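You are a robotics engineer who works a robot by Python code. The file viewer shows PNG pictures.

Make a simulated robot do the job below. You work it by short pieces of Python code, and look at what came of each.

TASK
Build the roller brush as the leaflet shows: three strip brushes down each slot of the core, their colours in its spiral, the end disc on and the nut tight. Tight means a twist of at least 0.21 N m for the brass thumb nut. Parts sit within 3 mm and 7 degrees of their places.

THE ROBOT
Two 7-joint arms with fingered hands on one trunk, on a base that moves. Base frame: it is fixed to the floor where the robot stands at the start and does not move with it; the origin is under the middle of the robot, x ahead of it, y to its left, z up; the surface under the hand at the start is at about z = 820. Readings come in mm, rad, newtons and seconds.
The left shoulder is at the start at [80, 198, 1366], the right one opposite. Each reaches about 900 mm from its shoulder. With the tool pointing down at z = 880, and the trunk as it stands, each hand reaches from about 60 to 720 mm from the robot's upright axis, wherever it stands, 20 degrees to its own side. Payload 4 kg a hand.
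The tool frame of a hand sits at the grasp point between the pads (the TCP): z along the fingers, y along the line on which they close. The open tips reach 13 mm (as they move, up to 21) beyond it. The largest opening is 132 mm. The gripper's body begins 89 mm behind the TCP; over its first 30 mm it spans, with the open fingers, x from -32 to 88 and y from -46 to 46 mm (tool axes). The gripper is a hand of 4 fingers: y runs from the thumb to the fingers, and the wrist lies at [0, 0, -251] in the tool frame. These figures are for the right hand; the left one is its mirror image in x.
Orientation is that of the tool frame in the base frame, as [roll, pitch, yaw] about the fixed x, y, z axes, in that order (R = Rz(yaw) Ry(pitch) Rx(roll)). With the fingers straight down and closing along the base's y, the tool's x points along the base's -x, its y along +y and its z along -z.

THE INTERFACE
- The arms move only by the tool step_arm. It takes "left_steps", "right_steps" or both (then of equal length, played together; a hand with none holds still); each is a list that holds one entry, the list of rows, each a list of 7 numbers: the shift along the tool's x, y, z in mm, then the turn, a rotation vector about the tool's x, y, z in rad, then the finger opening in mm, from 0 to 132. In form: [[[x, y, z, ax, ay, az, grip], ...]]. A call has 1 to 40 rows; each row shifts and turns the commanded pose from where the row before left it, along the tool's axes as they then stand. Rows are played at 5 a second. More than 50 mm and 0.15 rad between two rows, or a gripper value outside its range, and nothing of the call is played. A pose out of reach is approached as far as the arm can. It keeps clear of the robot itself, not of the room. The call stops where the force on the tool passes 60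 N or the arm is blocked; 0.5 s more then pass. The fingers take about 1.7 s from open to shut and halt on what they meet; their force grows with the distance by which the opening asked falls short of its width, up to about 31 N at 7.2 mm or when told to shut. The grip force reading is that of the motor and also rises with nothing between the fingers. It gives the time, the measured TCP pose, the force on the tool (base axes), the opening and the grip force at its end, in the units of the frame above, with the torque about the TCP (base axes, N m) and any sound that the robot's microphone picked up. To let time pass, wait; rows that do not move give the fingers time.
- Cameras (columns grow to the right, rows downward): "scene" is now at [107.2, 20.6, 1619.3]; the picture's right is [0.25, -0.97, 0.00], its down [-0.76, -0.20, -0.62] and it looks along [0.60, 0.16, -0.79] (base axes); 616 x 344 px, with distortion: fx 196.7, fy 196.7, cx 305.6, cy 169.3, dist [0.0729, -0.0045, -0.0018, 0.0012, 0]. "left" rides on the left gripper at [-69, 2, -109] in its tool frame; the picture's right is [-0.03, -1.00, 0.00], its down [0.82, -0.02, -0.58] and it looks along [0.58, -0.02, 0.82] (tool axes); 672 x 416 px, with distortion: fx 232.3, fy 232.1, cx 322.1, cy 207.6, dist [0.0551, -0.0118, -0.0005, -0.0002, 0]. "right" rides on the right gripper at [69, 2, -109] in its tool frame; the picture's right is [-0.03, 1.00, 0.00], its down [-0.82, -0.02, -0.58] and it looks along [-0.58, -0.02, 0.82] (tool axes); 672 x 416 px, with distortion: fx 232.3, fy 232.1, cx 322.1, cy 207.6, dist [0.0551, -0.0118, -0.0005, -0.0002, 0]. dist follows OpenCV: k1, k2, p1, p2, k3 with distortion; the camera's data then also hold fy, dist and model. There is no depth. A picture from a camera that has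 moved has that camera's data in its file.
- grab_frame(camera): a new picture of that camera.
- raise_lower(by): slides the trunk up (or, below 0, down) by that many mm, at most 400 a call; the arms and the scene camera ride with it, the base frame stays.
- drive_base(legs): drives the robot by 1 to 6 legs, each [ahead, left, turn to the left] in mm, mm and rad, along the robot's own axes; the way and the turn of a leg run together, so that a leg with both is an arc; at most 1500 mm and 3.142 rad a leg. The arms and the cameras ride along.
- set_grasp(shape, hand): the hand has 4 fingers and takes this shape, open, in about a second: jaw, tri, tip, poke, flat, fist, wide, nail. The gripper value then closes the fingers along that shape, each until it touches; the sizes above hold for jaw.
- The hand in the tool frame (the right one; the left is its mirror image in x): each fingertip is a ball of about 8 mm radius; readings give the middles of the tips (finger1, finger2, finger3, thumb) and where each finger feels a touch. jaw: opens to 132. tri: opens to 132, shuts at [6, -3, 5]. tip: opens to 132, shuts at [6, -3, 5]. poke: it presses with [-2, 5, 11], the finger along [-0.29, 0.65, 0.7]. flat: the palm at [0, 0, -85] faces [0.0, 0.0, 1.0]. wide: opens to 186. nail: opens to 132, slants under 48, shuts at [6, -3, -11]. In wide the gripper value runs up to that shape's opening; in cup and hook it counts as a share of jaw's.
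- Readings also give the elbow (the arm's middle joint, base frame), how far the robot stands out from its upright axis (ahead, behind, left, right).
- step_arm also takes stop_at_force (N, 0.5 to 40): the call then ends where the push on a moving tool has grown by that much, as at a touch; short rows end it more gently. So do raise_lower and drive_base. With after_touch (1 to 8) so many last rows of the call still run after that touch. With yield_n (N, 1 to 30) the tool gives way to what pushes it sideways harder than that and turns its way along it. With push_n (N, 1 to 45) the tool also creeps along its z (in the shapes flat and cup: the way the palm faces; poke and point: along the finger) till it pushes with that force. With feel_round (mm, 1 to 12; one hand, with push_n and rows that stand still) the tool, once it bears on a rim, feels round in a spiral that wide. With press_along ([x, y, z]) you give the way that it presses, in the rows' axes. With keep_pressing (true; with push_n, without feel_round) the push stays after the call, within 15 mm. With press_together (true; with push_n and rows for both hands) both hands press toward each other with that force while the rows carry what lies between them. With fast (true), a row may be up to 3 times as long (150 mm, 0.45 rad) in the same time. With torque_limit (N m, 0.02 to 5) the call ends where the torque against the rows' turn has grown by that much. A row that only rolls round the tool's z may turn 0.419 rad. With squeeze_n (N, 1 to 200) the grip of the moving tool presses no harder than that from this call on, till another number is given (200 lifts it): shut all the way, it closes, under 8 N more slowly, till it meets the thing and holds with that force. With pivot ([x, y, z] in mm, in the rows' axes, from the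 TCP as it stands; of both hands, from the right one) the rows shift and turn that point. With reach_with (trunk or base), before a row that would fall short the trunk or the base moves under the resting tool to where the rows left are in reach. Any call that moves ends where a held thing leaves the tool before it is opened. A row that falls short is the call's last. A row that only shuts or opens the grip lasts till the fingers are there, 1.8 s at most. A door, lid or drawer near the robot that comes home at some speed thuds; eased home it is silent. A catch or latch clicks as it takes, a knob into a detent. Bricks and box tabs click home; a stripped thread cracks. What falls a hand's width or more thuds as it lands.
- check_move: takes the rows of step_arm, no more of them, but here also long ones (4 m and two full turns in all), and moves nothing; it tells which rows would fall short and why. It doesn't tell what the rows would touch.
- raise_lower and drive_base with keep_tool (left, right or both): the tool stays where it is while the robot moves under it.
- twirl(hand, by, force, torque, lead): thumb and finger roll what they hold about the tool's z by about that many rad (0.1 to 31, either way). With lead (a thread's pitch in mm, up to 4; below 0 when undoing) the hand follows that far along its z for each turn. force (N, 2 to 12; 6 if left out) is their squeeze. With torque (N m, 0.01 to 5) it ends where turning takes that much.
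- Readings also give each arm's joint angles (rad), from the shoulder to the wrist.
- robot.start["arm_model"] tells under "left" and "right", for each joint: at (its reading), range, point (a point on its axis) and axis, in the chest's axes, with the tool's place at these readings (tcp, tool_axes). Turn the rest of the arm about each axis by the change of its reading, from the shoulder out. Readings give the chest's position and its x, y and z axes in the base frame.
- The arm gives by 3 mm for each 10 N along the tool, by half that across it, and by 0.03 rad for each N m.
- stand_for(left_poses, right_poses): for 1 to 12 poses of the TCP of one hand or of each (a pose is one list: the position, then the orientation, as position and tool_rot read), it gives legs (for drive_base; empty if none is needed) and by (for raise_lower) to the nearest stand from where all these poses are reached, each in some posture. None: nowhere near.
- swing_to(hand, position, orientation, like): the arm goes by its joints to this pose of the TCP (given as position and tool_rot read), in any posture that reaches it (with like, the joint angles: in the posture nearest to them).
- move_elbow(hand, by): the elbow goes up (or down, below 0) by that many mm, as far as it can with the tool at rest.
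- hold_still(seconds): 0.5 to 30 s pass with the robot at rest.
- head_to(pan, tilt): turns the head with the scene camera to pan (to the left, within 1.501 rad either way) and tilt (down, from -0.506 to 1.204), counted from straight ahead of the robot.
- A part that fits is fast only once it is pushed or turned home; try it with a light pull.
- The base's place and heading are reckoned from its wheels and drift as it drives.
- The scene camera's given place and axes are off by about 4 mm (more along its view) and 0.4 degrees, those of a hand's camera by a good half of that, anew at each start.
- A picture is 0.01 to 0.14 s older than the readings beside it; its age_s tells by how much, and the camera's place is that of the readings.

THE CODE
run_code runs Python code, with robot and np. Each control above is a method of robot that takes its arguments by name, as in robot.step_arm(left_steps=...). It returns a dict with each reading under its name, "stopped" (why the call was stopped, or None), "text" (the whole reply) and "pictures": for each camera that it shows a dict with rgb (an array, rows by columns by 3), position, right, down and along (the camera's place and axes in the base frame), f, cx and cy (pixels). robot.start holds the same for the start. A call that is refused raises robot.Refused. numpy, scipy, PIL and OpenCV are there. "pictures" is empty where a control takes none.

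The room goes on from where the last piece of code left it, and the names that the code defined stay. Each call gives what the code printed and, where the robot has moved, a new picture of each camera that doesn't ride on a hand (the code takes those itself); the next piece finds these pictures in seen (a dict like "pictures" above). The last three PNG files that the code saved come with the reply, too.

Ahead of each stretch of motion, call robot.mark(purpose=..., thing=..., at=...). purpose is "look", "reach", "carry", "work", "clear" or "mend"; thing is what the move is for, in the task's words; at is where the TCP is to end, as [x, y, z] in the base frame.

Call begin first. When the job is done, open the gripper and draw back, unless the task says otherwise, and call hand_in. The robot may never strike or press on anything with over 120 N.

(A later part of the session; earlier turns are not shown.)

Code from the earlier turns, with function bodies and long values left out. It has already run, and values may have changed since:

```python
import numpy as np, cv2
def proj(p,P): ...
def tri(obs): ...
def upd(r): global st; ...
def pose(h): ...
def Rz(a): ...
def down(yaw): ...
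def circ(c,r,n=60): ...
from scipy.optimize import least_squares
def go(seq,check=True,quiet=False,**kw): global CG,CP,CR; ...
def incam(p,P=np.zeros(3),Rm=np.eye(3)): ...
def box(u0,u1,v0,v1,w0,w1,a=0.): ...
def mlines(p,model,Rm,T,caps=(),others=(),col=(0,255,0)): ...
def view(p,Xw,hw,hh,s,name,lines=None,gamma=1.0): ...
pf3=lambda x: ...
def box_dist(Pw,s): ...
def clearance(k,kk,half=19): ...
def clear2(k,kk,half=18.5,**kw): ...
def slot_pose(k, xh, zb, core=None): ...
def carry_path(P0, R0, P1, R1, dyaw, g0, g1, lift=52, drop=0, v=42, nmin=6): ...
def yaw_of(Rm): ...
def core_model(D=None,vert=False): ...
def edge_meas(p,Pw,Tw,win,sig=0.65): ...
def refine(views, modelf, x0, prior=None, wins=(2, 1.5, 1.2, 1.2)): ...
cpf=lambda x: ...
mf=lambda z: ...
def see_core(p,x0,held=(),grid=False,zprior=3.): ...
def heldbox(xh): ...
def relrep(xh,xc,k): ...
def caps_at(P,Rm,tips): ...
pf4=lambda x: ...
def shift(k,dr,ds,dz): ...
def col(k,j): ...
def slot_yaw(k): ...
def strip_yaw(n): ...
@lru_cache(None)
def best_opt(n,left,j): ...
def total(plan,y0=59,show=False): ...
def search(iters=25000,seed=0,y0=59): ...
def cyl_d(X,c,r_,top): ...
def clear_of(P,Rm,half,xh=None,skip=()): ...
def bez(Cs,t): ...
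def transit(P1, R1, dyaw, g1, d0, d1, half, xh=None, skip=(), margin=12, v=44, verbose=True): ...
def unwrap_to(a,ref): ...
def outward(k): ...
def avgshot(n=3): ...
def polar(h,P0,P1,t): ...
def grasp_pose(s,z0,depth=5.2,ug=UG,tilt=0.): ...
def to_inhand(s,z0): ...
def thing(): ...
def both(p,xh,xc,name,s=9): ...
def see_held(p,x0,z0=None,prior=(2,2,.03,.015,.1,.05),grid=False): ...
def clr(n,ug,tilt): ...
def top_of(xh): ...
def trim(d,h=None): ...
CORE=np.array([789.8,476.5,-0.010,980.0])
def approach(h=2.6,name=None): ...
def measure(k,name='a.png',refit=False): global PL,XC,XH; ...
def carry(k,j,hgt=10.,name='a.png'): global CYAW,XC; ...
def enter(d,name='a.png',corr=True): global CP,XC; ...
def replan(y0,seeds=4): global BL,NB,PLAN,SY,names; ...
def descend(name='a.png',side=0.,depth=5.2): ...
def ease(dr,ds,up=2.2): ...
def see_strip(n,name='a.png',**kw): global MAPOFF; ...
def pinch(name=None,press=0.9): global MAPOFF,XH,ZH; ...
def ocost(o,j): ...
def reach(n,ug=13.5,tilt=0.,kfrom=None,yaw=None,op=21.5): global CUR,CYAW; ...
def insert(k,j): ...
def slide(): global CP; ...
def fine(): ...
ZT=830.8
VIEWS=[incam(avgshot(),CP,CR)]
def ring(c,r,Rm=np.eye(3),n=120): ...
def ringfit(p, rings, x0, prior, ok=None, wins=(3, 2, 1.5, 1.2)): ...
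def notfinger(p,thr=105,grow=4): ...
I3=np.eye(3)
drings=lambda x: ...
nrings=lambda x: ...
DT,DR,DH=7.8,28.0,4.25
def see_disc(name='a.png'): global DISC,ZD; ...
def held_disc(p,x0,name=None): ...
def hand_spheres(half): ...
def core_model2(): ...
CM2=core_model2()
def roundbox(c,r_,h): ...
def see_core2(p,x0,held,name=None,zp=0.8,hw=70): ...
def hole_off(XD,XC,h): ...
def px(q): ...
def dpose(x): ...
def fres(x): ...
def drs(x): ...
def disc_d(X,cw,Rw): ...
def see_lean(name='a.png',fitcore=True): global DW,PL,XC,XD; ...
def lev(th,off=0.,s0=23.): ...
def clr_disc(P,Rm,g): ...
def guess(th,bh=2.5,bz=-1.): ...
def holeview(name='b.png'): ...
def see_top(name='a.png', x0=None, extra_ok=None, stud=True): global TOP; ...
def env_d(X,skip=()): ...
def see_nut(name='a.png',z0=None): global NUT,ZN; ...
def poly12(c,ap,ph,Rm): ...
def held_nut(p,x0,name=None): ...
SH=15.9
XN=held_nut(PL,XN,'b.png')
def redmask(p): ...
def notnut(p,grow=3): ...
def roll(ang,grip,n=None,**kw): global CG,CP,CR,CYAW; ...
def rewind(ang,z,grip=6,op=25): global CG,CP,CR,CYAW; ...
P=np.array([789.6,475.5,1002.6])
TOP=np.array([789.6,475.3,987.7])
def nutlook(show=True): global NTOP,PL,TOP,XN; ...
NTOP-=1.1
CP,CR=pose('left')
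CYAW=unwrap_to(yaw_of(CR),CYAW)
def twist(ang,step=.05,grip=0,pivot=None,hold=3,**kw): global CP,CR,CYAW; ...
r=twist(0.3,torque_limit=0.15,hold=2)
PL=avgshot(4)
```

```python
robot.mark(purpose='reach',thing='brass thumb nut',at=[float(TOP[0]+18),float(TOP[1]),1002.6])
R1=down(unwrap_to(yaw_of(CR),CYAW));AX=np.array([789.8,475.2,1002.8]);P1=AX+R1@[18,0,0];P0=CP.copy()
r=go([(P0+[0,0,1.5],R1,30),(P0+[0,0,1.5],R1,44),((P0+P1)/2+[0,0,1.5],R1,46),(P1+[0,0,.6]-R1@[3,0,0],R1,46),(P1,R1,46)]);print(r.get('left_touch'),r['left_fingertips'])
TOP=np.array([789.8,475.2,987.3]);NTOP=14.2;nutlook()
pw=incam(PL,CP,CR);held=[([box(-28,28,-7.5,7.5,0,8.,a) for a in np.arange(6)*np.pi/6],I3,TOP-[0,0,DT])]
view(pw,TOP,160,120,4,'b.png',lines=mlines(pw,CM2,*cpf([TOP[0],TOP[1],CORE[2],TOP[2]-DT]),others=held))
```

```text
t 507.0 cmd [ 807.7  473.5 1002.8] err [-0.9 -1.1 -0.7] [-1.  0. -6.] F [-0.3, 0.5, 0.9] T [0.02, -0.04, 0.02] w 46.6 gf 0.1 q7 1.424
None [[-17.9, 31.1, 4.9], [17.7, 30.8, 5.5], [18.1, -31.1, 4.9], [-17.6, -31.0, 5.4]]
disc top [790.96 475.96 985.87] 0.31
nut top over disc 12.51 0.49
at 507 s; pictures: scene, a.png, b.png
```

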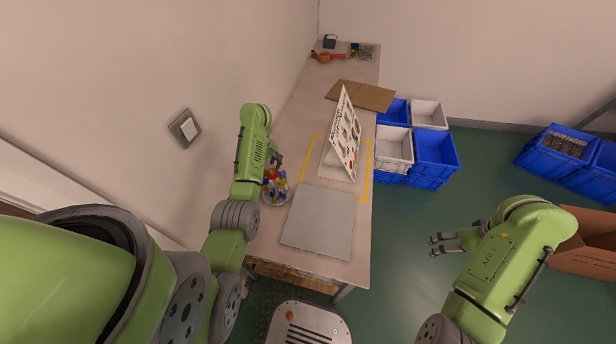

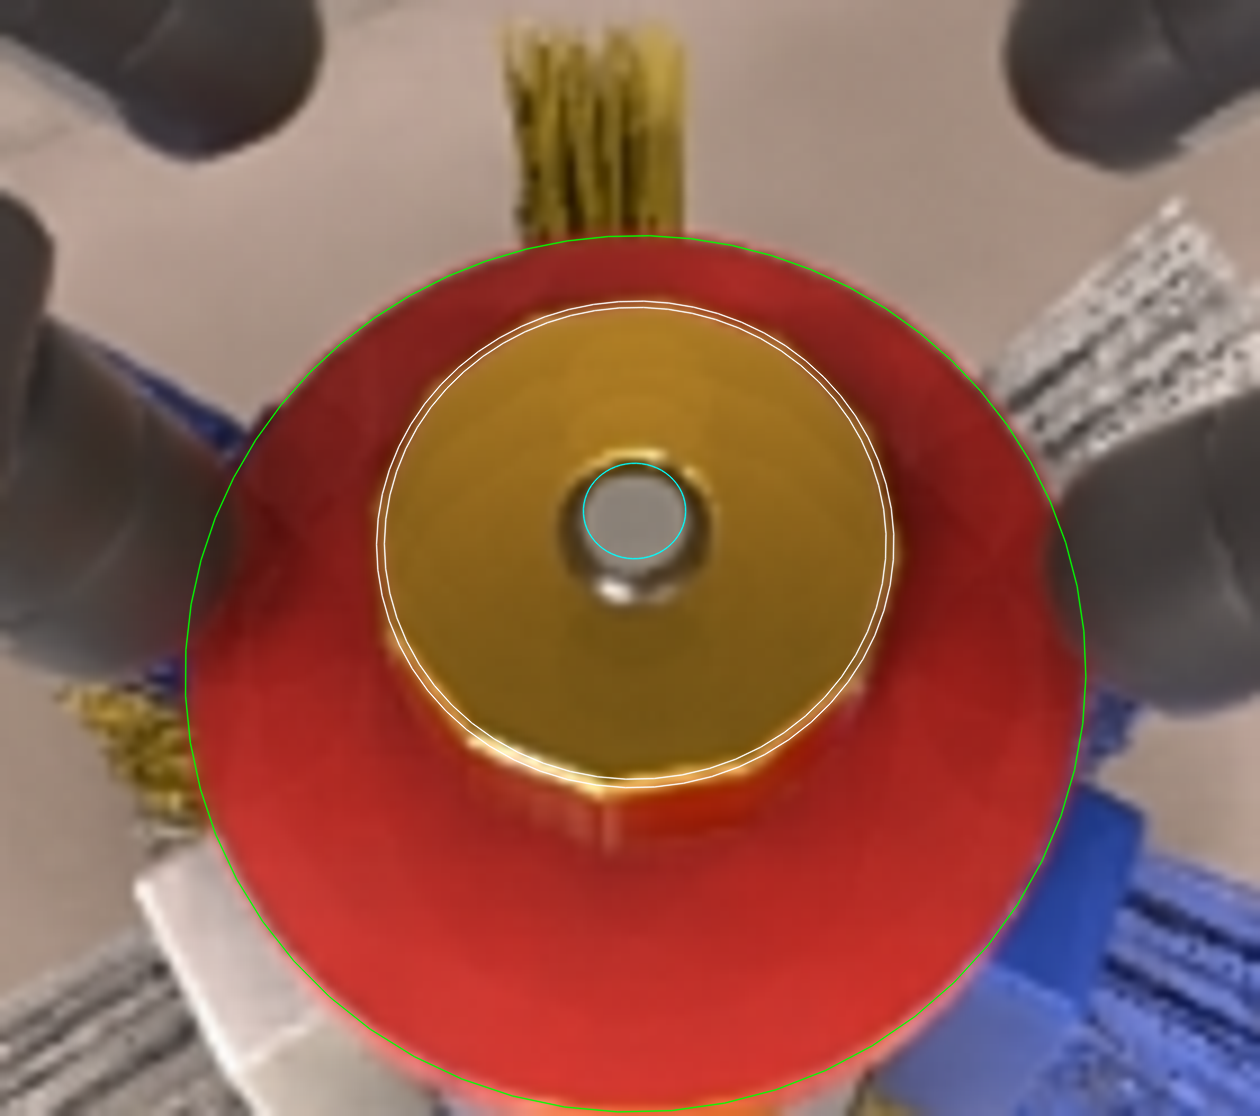

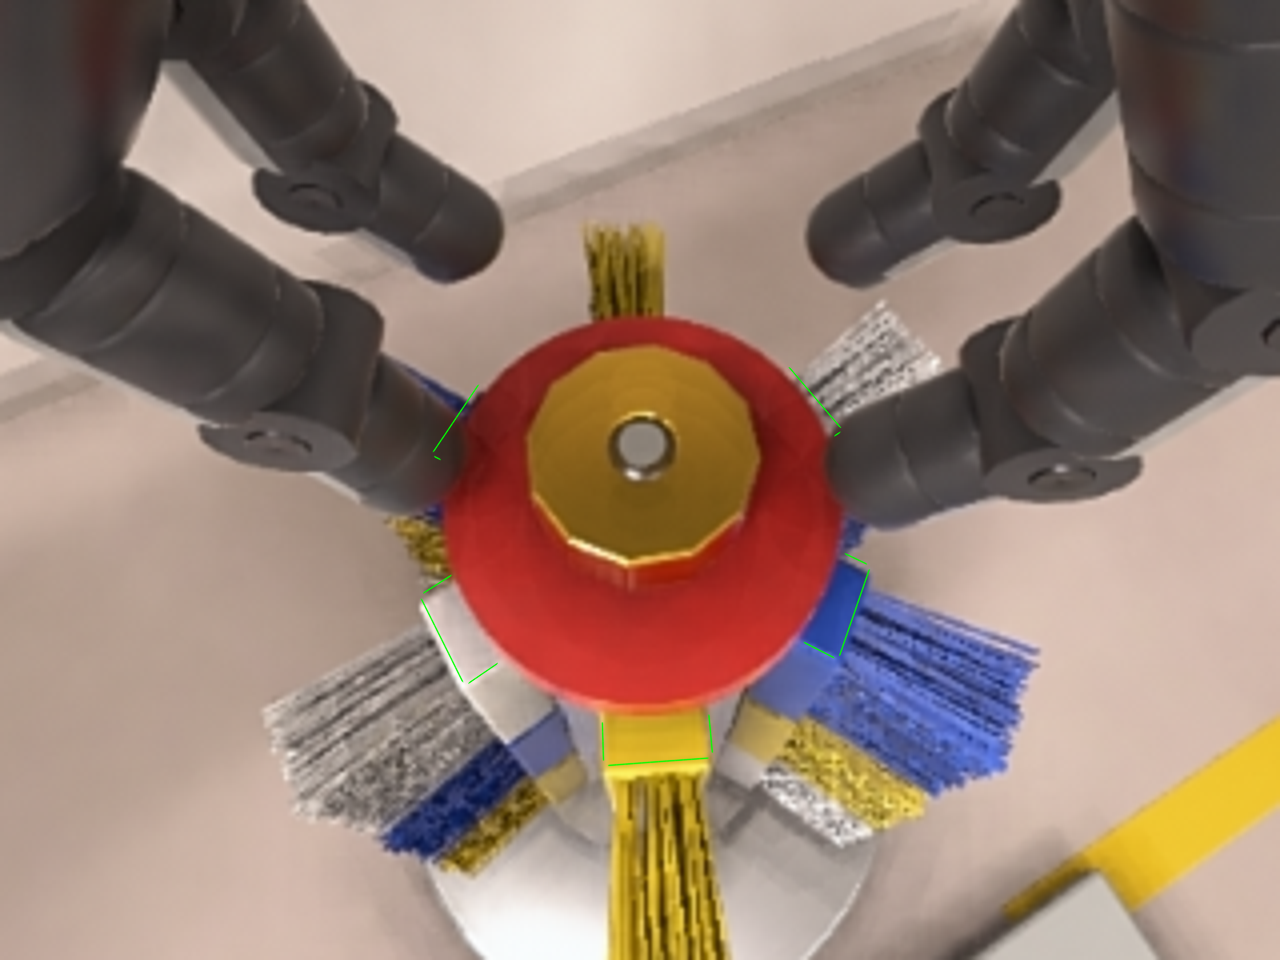

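```python
P1=np.array([TOP[0]-.3,TOP[1]-.3,CP[2]-2.4])+CR@[17.8,0,0]
r=go([(P1,CR,40),(P1,CR,0),(P1,CR,0),(P1,CR,0)],check=False,squeeze_n=30);print(r.get('left_touch'),r['left_fingertips'])
PL=avgshot(4);view(incam(PL),[-18,0,5],90,70,7,'a.png')
```

```text
t 510.0 cmd [ 808.4  473.9 1000.4] err [-1.6 -0.7 -0.7] [-1. -2. -5.] F [0.9, -0.8, -0.5] T [-0.05, -0.01, 0.06] w 17.0 gf 30.5 q7 1.433
[[-19.2, 13.4, 4.3], None, None, [-17.9, -13.8, 3.1]] [[-17.8, 18.0, 4.3], [17.9, 3.4, 5.0], [17.8, -5.2, 5.4], [-18.5, -19.9, 2.9]]
at 510 s; pictures: scene, a.png
```

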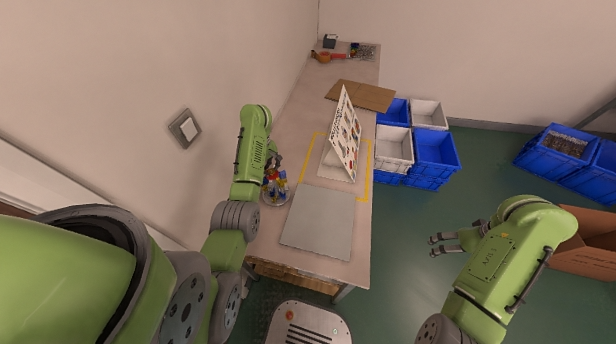

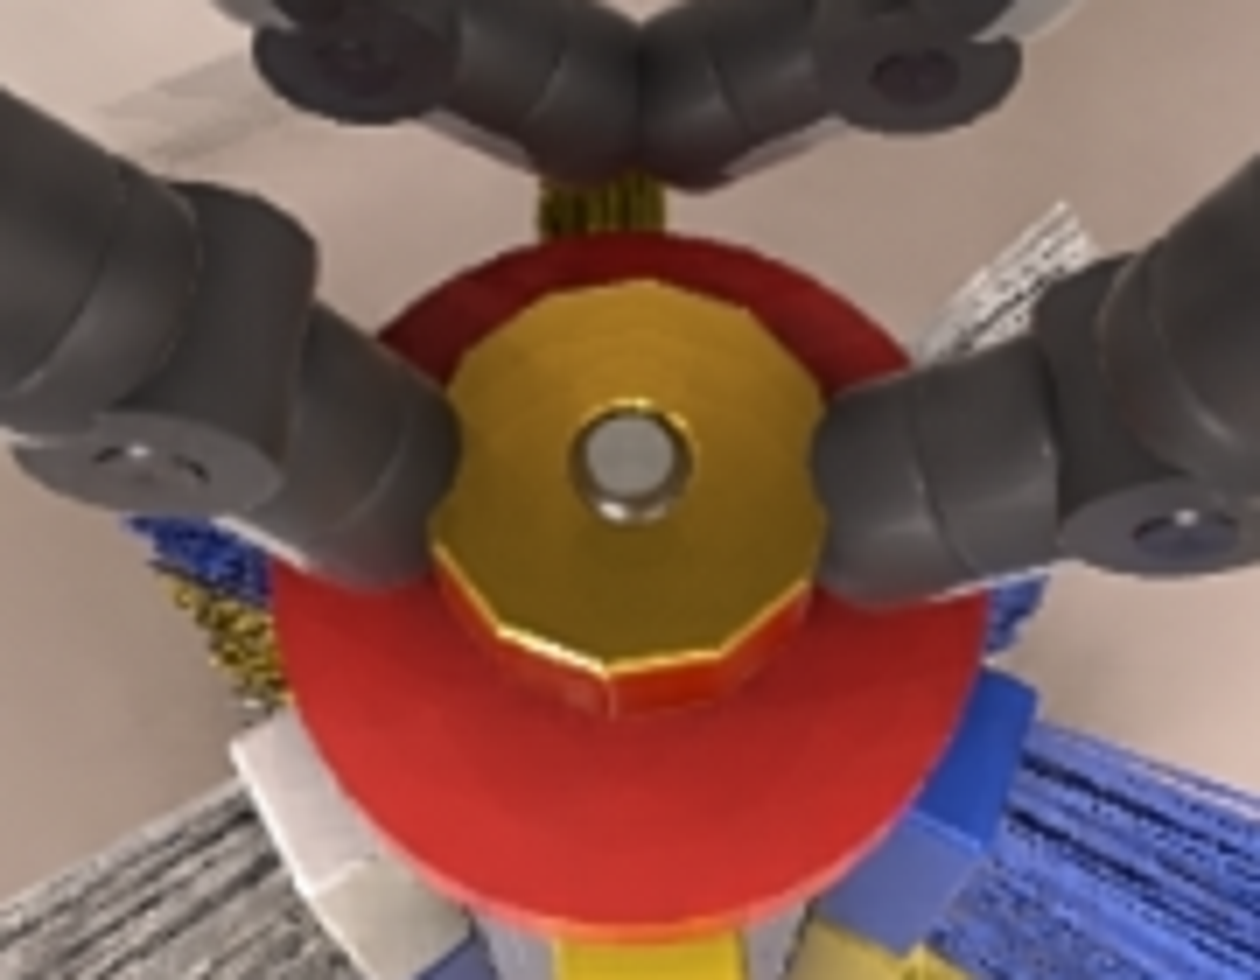

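```python
robot.mark(purpose='work',thing='brass thumb nut',at=list(map(float,CP)))
PV=[-18,-.7,0]
r=twist(0.48,step=.04,pivot=PV,torque_limit=0.25,hold=2)
PL=avgshot(4);view(incam(PL),[-18,0,5],90,70,7,'a.png')
pw=incam(PL,CP,CR);view(pw,TOP,160,120,4,'b.png',lines=mlines(pw,CM2,*cpf([TOP[0],TOP[1],CORE[2],TOP[2]-DT]),others=held))
```

```text
t 511.6 pos [807.1 470.7 999.5] yaw 167.3 F [ 0.3  0.2 -0.1] T [-0.01 -0.04  0.27] Tz about nut 0.275 w 17.0 gf 29.7 
 [[-18.7, 13.9, 4.3], None, None, [-18.2, -15.1, 4.4]] [[-17.8, 18.0, 4.3], [17.9, 3.4, 5.0], [17.8, -5.2, 5.4], [-18.6, -19.1, 4.1]]
['stopped in row 4 (left hand): the torque grew by the amount asked; the commanded pose is now the measured one']
at 512 s; pictures: scene, a.png, b.png
```

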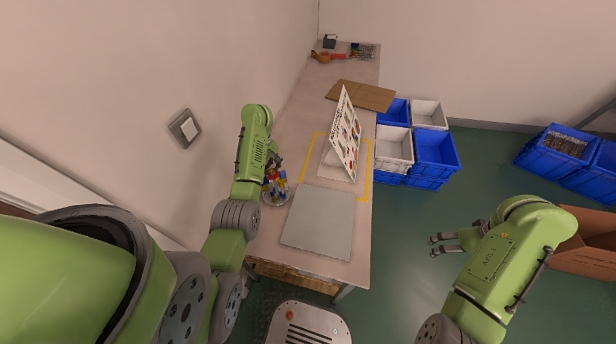

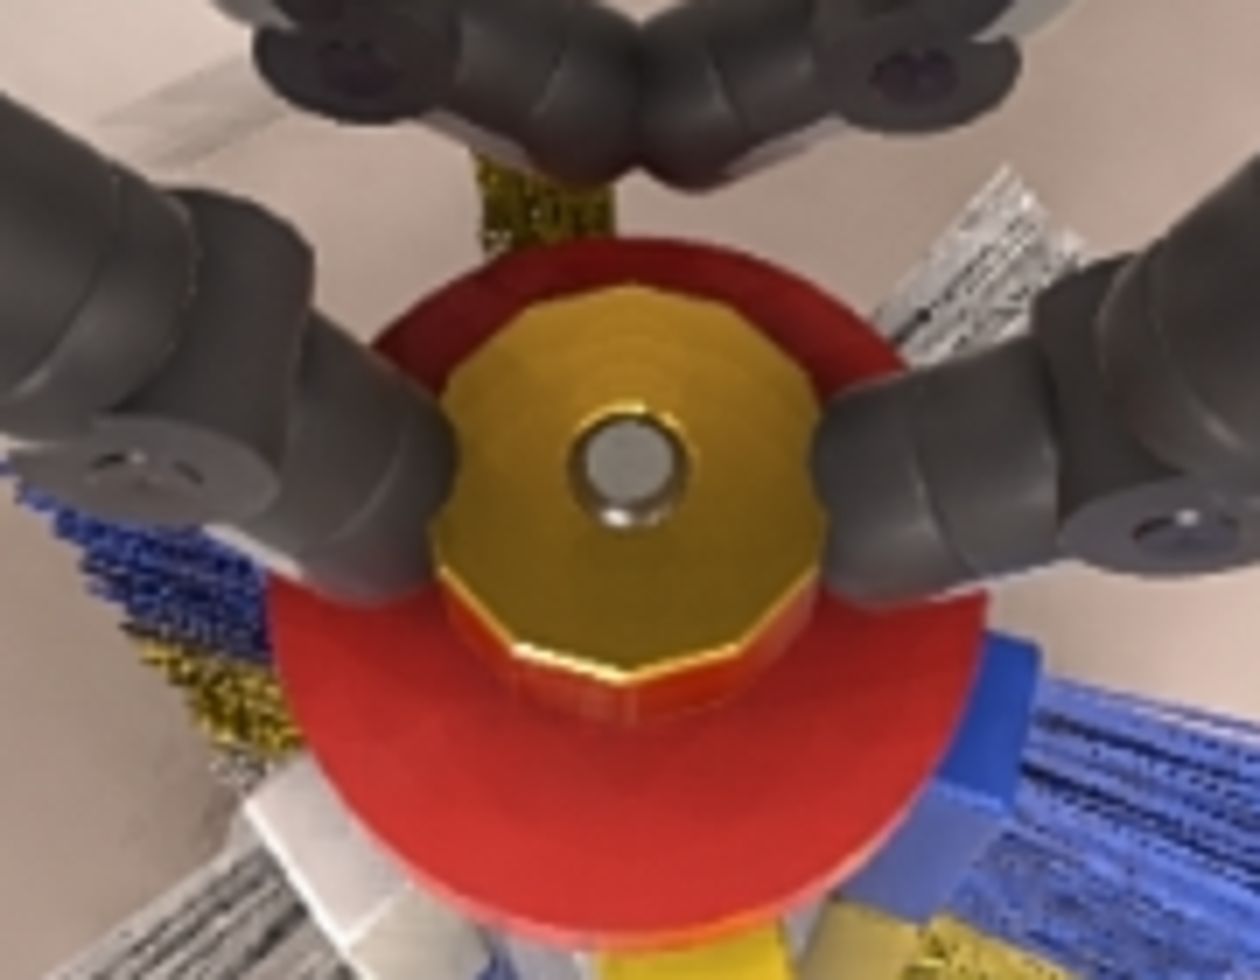

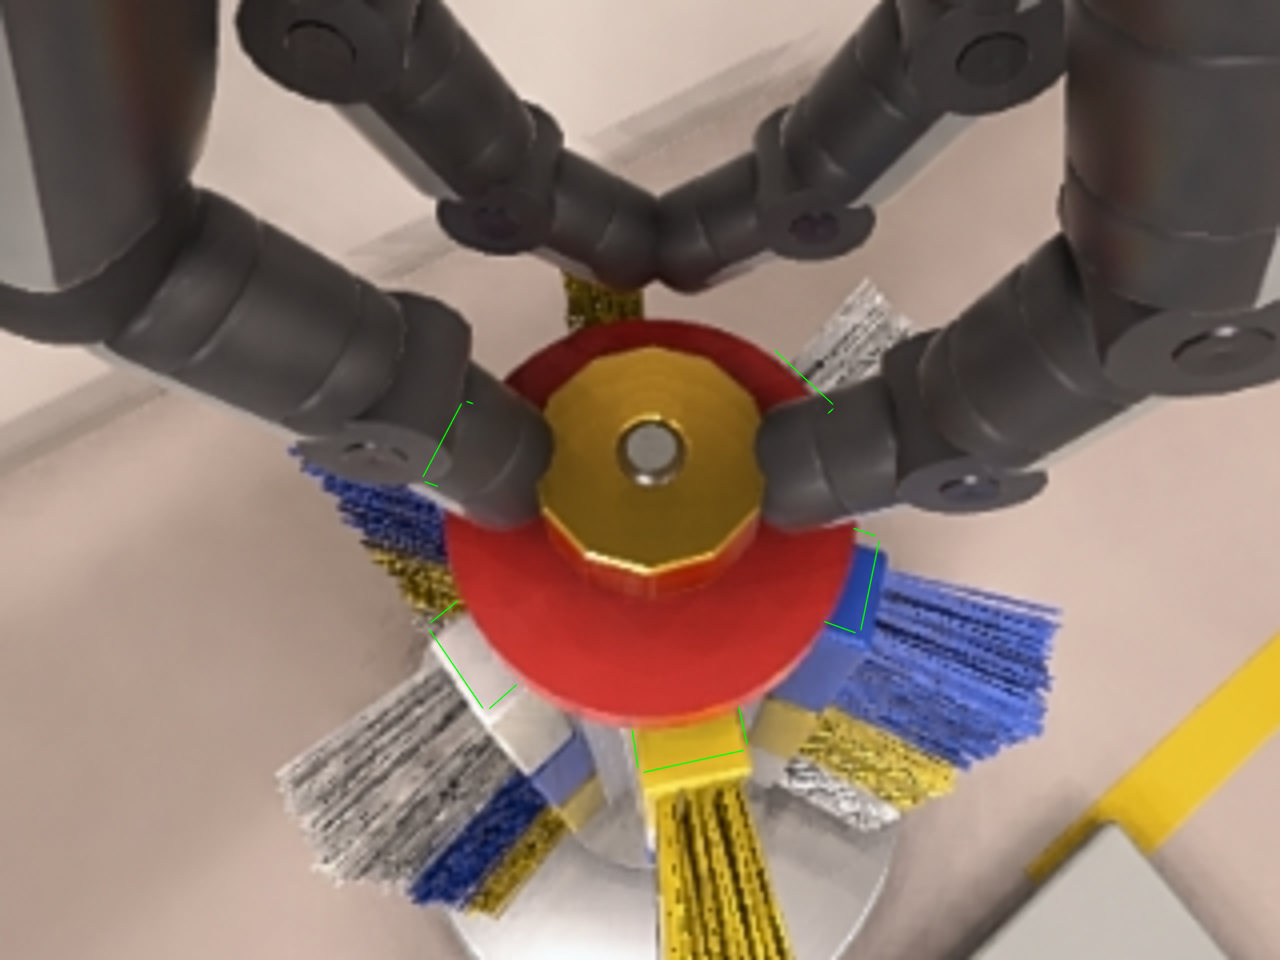

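```python
r=twist(0.05,step=.025,pivot=PV,torque_limit=0.12,hold=3)
PL=avgshot(4);view(incam(PL),[-18,0,5],90,70,7,'a.png')
```

```text
t 513.9 pos [806.4 470.4 999.5] yaw 164.4 F [ 0.1 -1.6 -0.4] T [-0.05  0.    0.39] Tz about nut 0.363 w 17.0 gf 30.1 
 [[-18.8, 14.1, 3.5], None, None, [-17.9, -14.8, 2.4]] [[-17.8, 18.0, 4.3], [17.9, 3.4, 5.0], [17.8, -5.2, 5.4], [-18.6, -19.2, 2.6]]
['left_mean force: [0.24, -0.73, 0.05]', 'right_mean force: [0.15, 0.08, 0.03]']
at 514 s; pictures: scene, a.png
```

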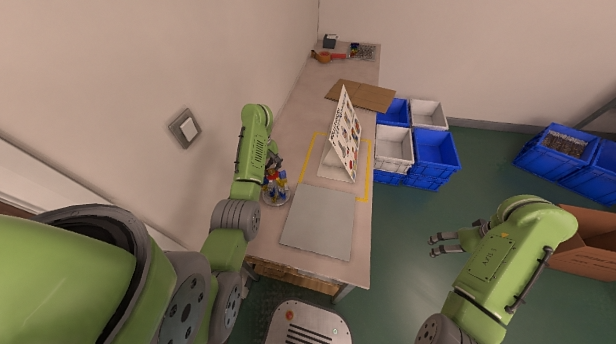

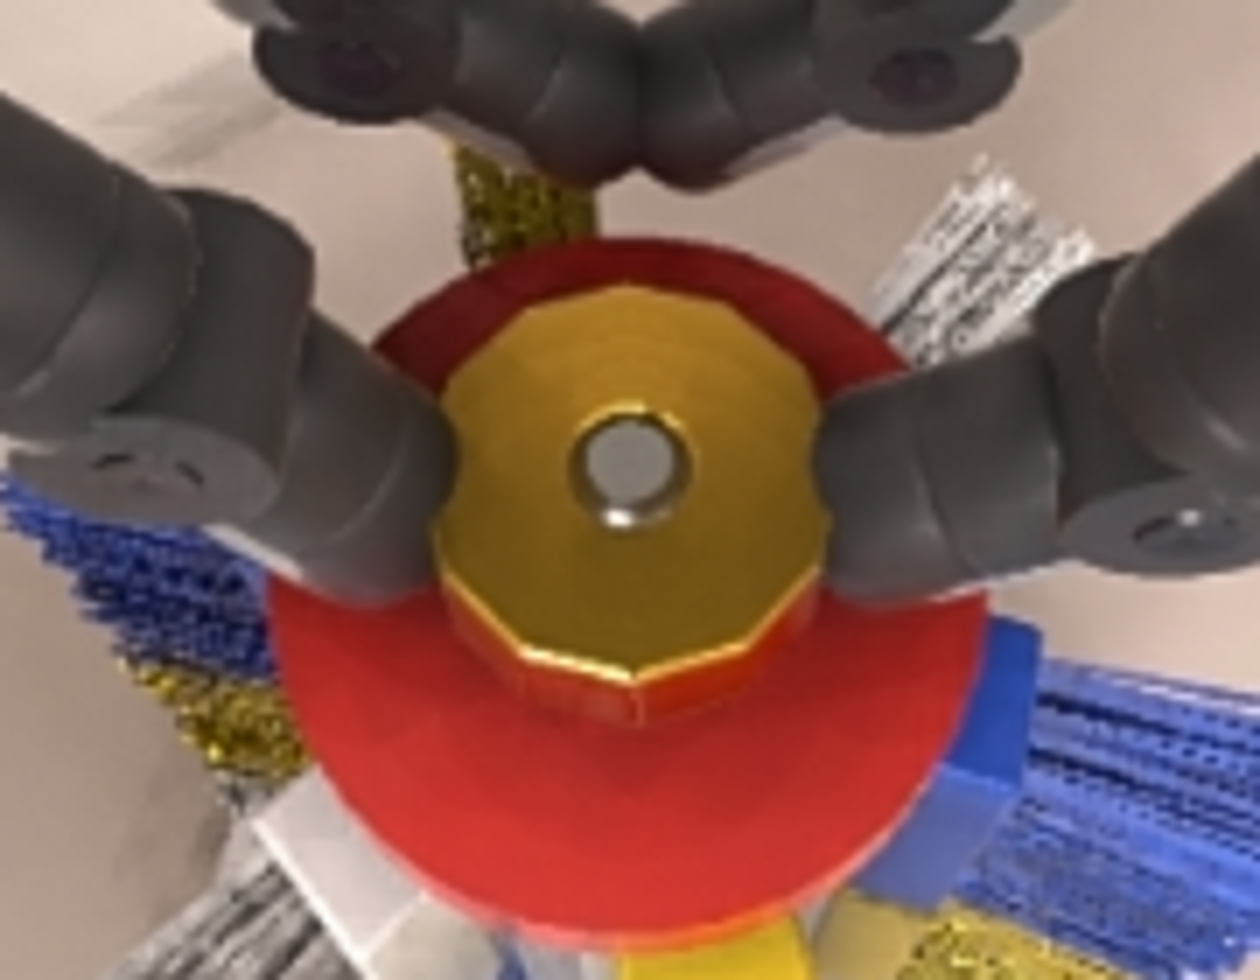

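```python
back=-(CR@[1,0,0]);back[2]=0;P0=CP.copy();P1=P0+back*165+[0,0,45]
robot.mark(purpose='clear',thing='roller brush',at=list(map(float,P1)))
EXTRA=np.zeros((0,4))
ts=(.07,.17,.3,.45,.6,.75,.88,.96,1.)
seq=[(P0,CR,46)]+[(bez([P0,P0+[0,0,55],P0+back*60+[0,0,55],P1],t),CR,50) for t in ts]
print([round(float(clear_of(P,Rm,g/2+8)),1) for P,Rm,g in seq])
r=go(seq,squeeze_n=200)
PL=avgshot(8);pw=incam(PL,CP,CR);view(pw,[TOP[0],TOP[1],930],90,100,7,'a.png');view(pw,TOP+[0,0,5],36,30,20,'b.png')
```

```text
[1.2, 12.1, 24.7, 35.6, 39.5, 48.6, 60.3, 69.2, 82.0, 90.2]
t 517.6 cmd [ 647.9  514.2 1044.5] err [-0.3  1.1  2.1] [ 1. -3. -5.] F [0.1, -0.4, -0.4] T [0.01, -0.01, 0.0] w 50.3 gf 0.0 q7 1.353
at 518 s; pictures: scene, a.png, b.png
```

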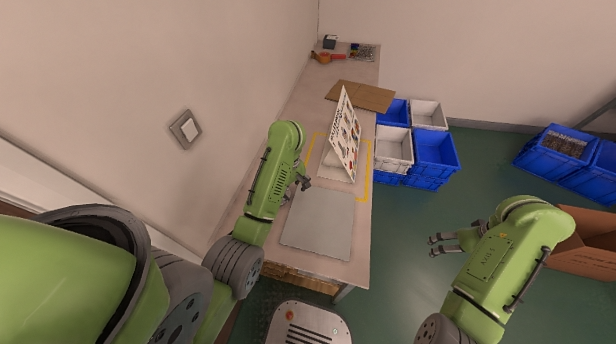

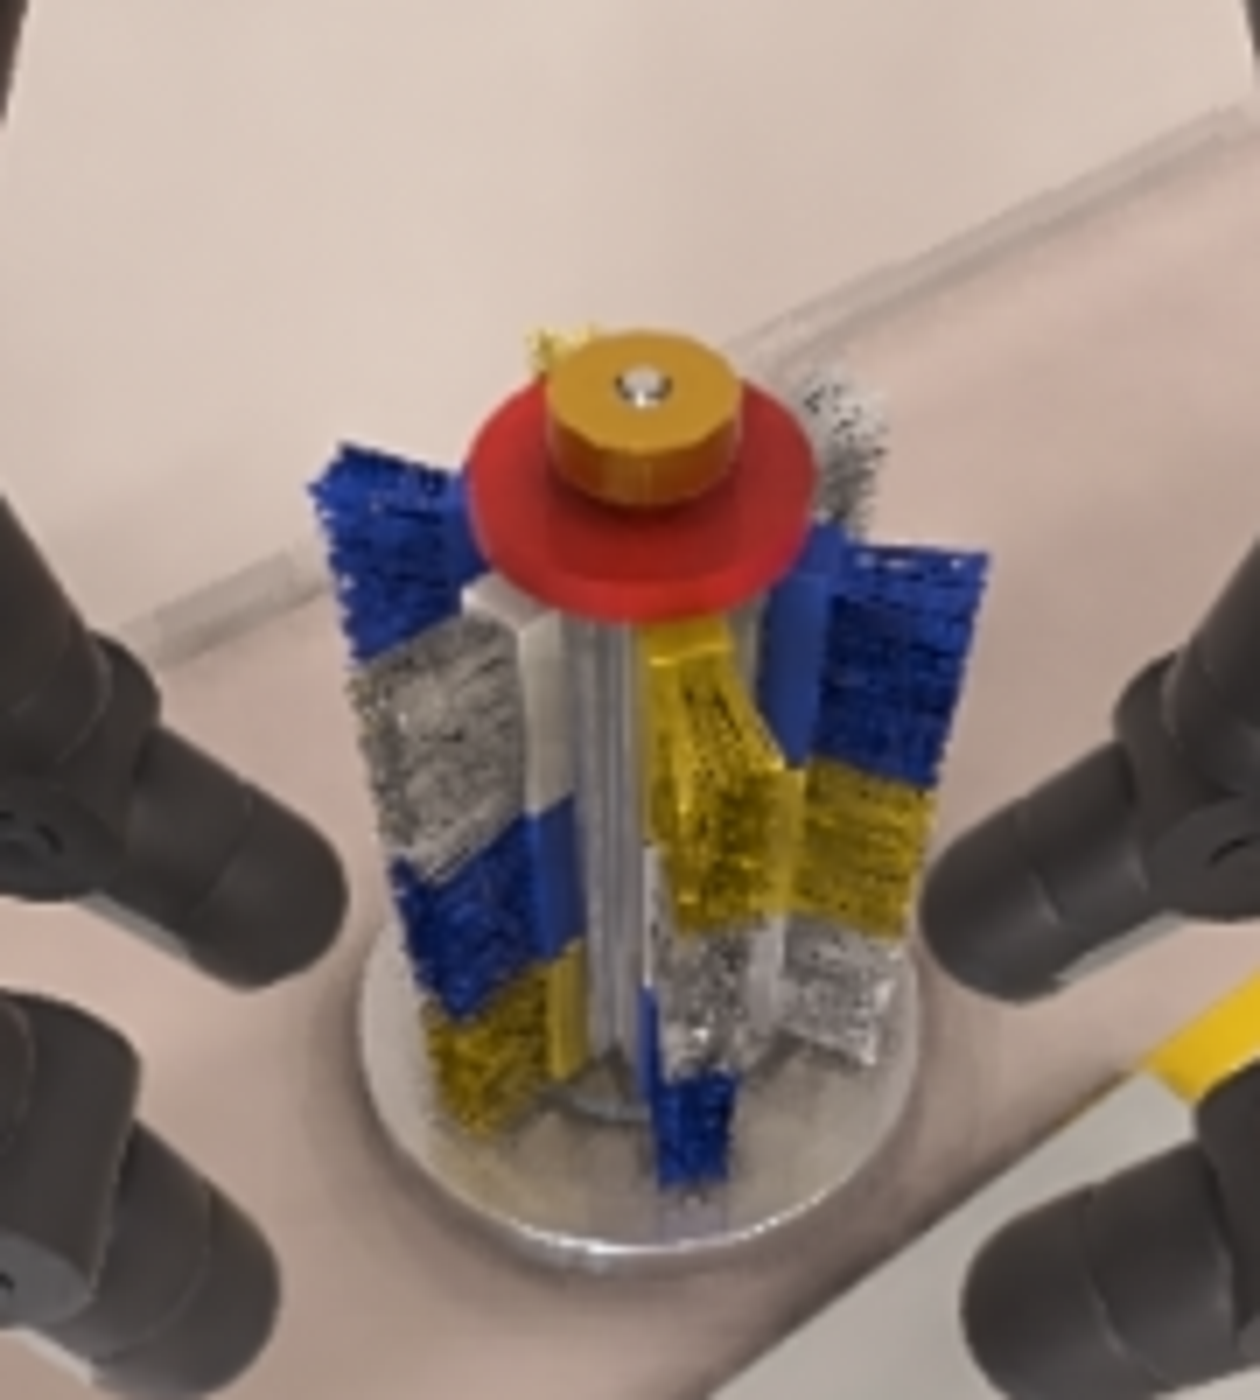

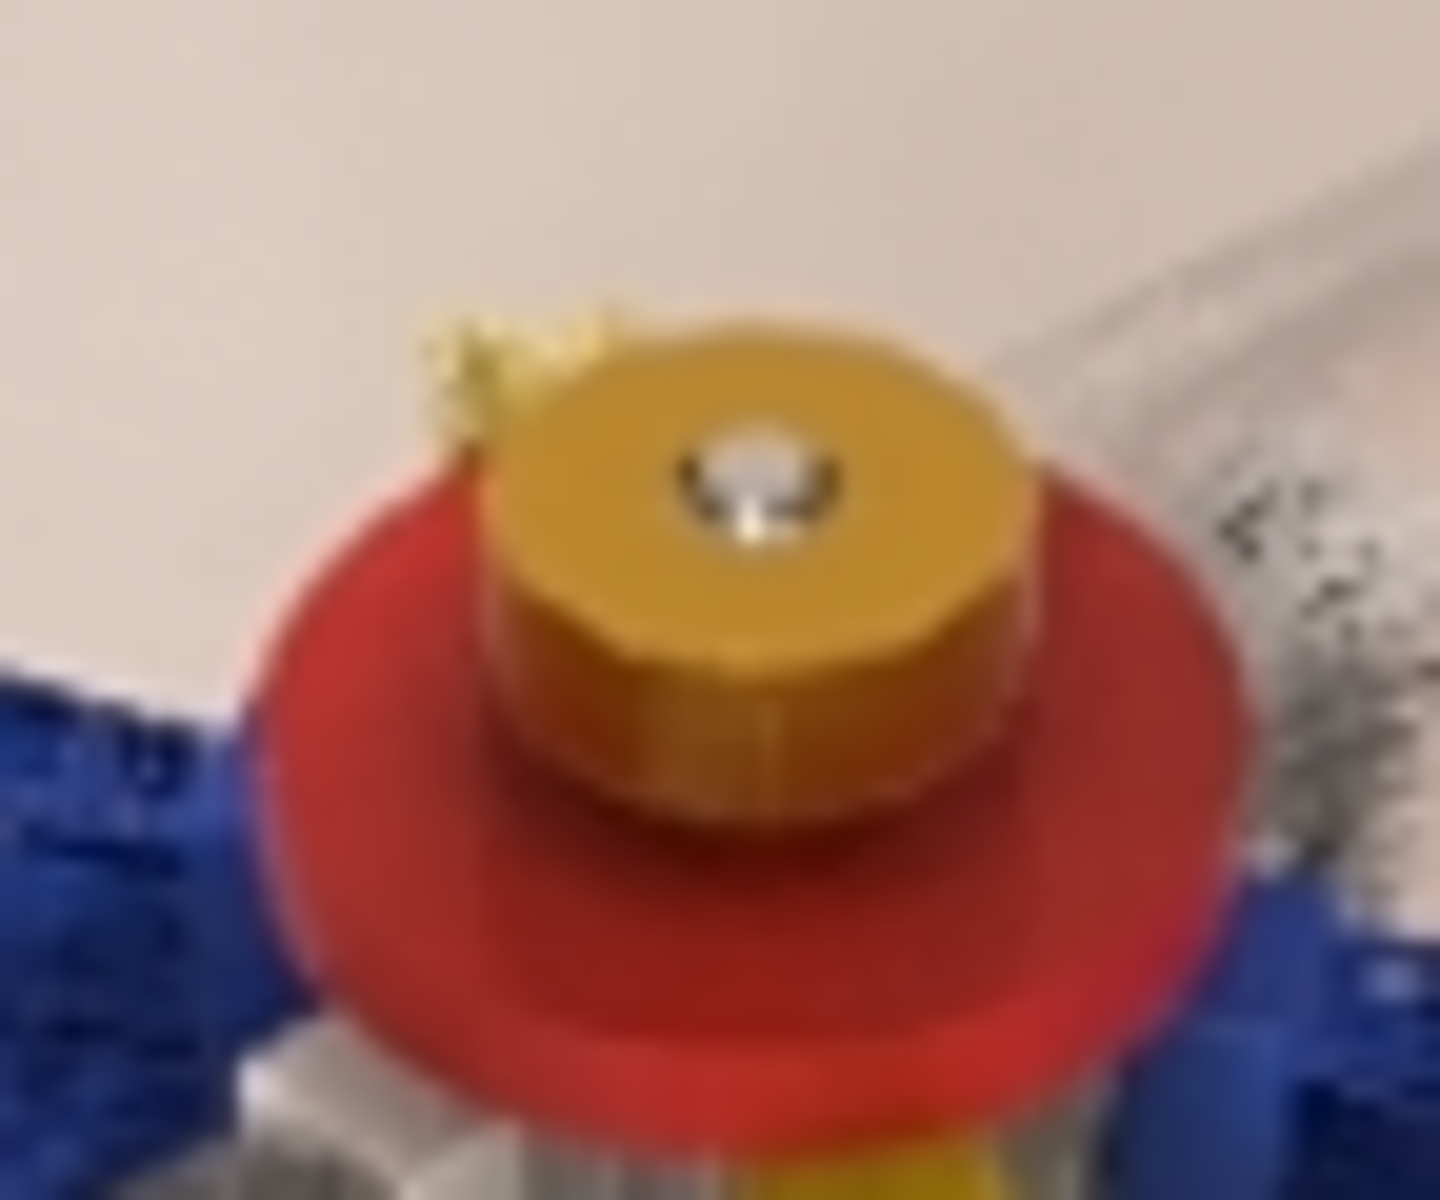

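```python
pw=incam(PL,CP,CR);inv=view(pw,TOP+[0,0,5],36,30,20,None)
def cres(p,inv,items):
    o=[]
    for pts,c,r_ in items:
        uv=proj(p,ring(c,r_,I3,720)[0]);o+=[np.linalg.norm(uv-np.array(inv(*q)[1:]),axis=1).min() for q in pts]
    return np.array(o)
dtop=[(465,450),(330,555),(255,720),(1050,460),(1180,570),(1258,740)];dbot=[(310,990),(480,1105),(750,1160),(1020,1115),(1190,970)]
ntop=[(770,325),(900,345),(1010,430),(640,340),(530,410),(480,490),(1040,490)];nbot=[(560,770),(650,815),(760,832),(870,812),(970,760)]
f=lambda x:np.r_[cres(pw,inv,[(dtop,x[:3],DR),(dbot,x[:3]-[0,0,DT-.4],DR),(ntop,x[:3]+[0,0,x[3]-.4],15.2),(nbot,x[:3]+[0,0,x[4]],15.2)]),(x[2]-986.5)*.2]
s=least_squares(f,[*TOP,14,3],diff_step=None,x_scale=1,jac='3-point');print(s.x.round(2),s.cost)
x=s.x;view(pw,TOP+[0,0,5],36,30,16,'a.png',lines=[circ(x[:3],DR),circ(x[:3]-[0,0,DT],DR),(circ(x[:3]+[0,0,x[3]],15.2),(255,255,255)),(circ(x[:3]+[0,0,x[4]],15.2),(0,255,255))])
# the nut on the tray, seen from three sides
obs=[];
for q,(u,v) in ((VIEWS[0],(243,214)),(VIEWS[1],(205,255)),(VIEWS[2],(203,236))):
    obs.append(view(q,[677,383,847],30,25,8,None)(u,v))
print(tri(obs) if tri.__code__.co_argcount==1 else tri(*obs))
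view(VIEWS[0],[680,380,838],30,25,18,'b.png',lines=[(circ([680,380.3,ZT],15.2),(0,255,255))])
```

```text
[789.52 475.8  985.99  13.98   4.3 ] 0.9121291547341659
(array([679.62269156, 379.51978656, 843.34340626]), [array([ 0.2, -0. ]), array([-0.1,  1.3]), array([ 0.3, -1. ])])
at 518 s; pictures: a.png, b.png
```

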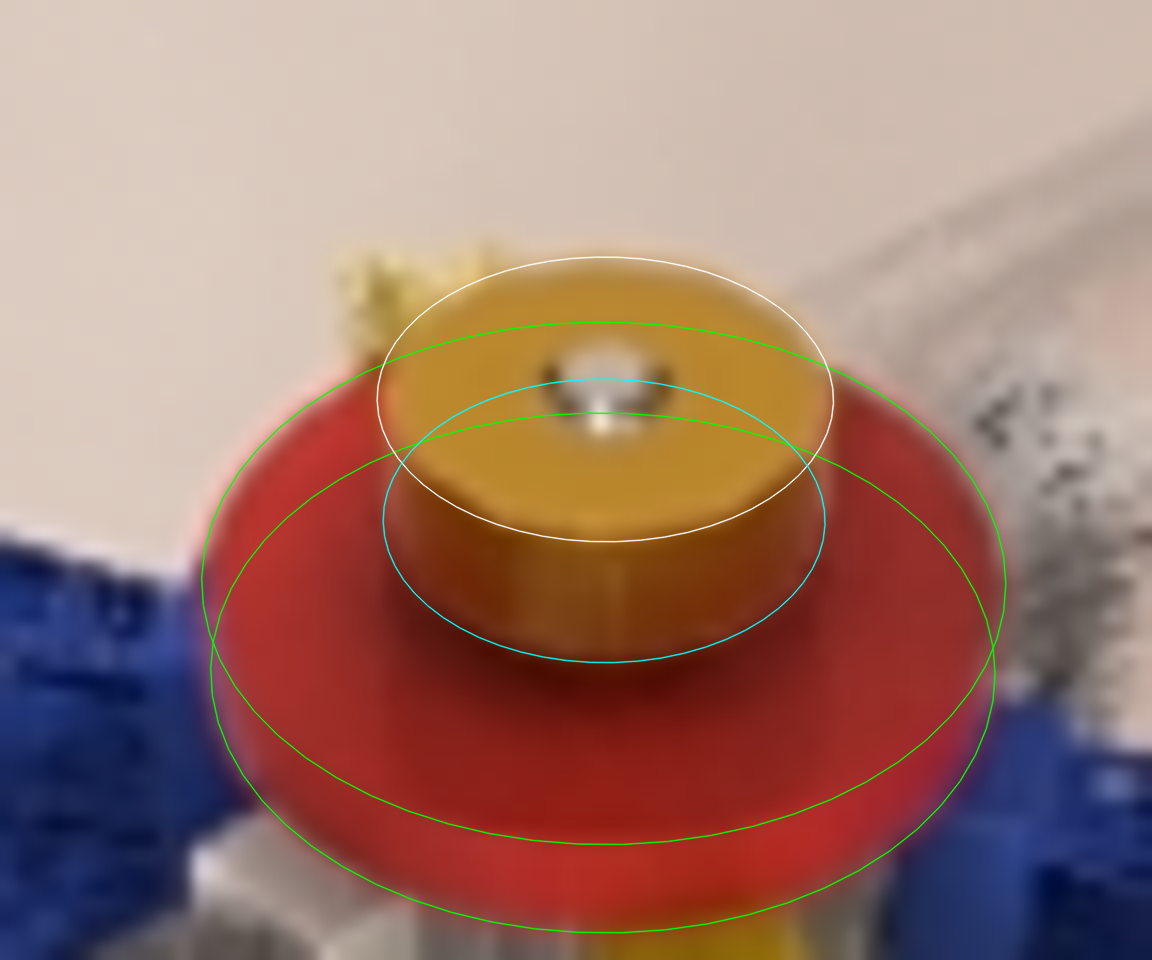

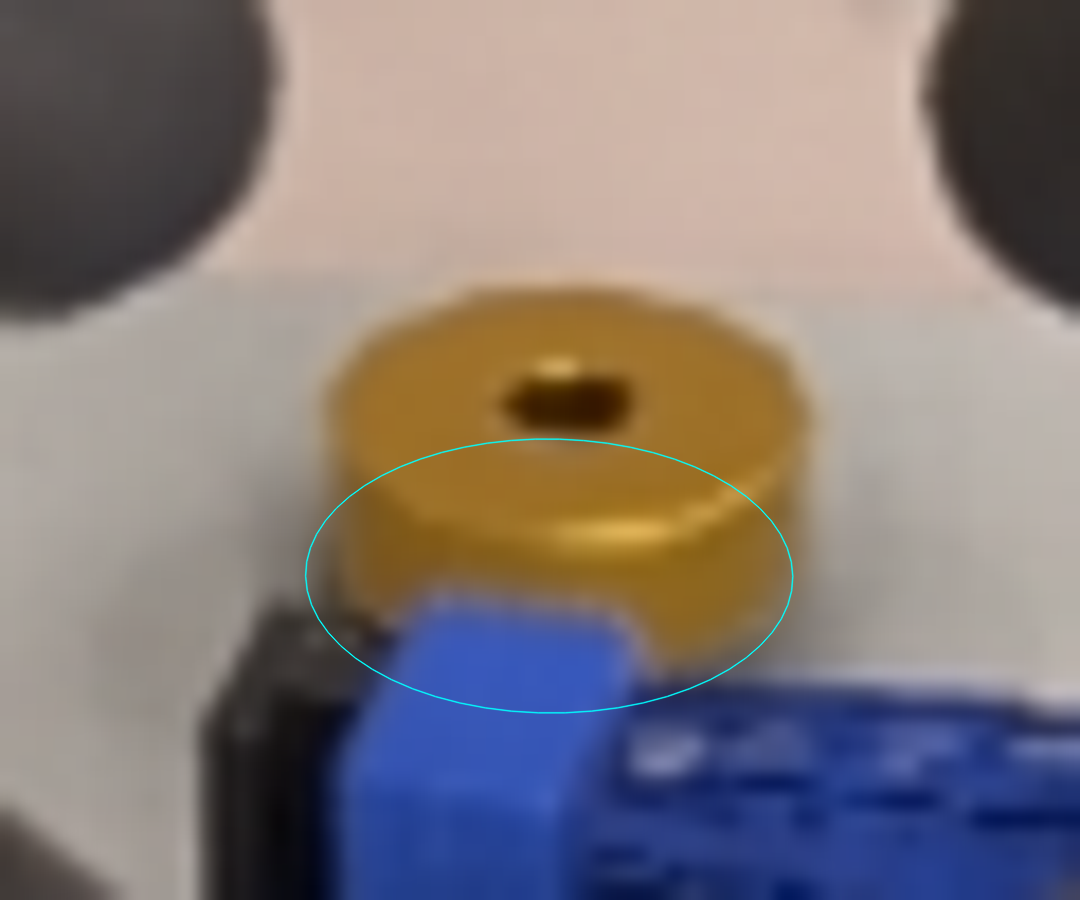

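Request:
hand_in()

```text
Handed in.
```

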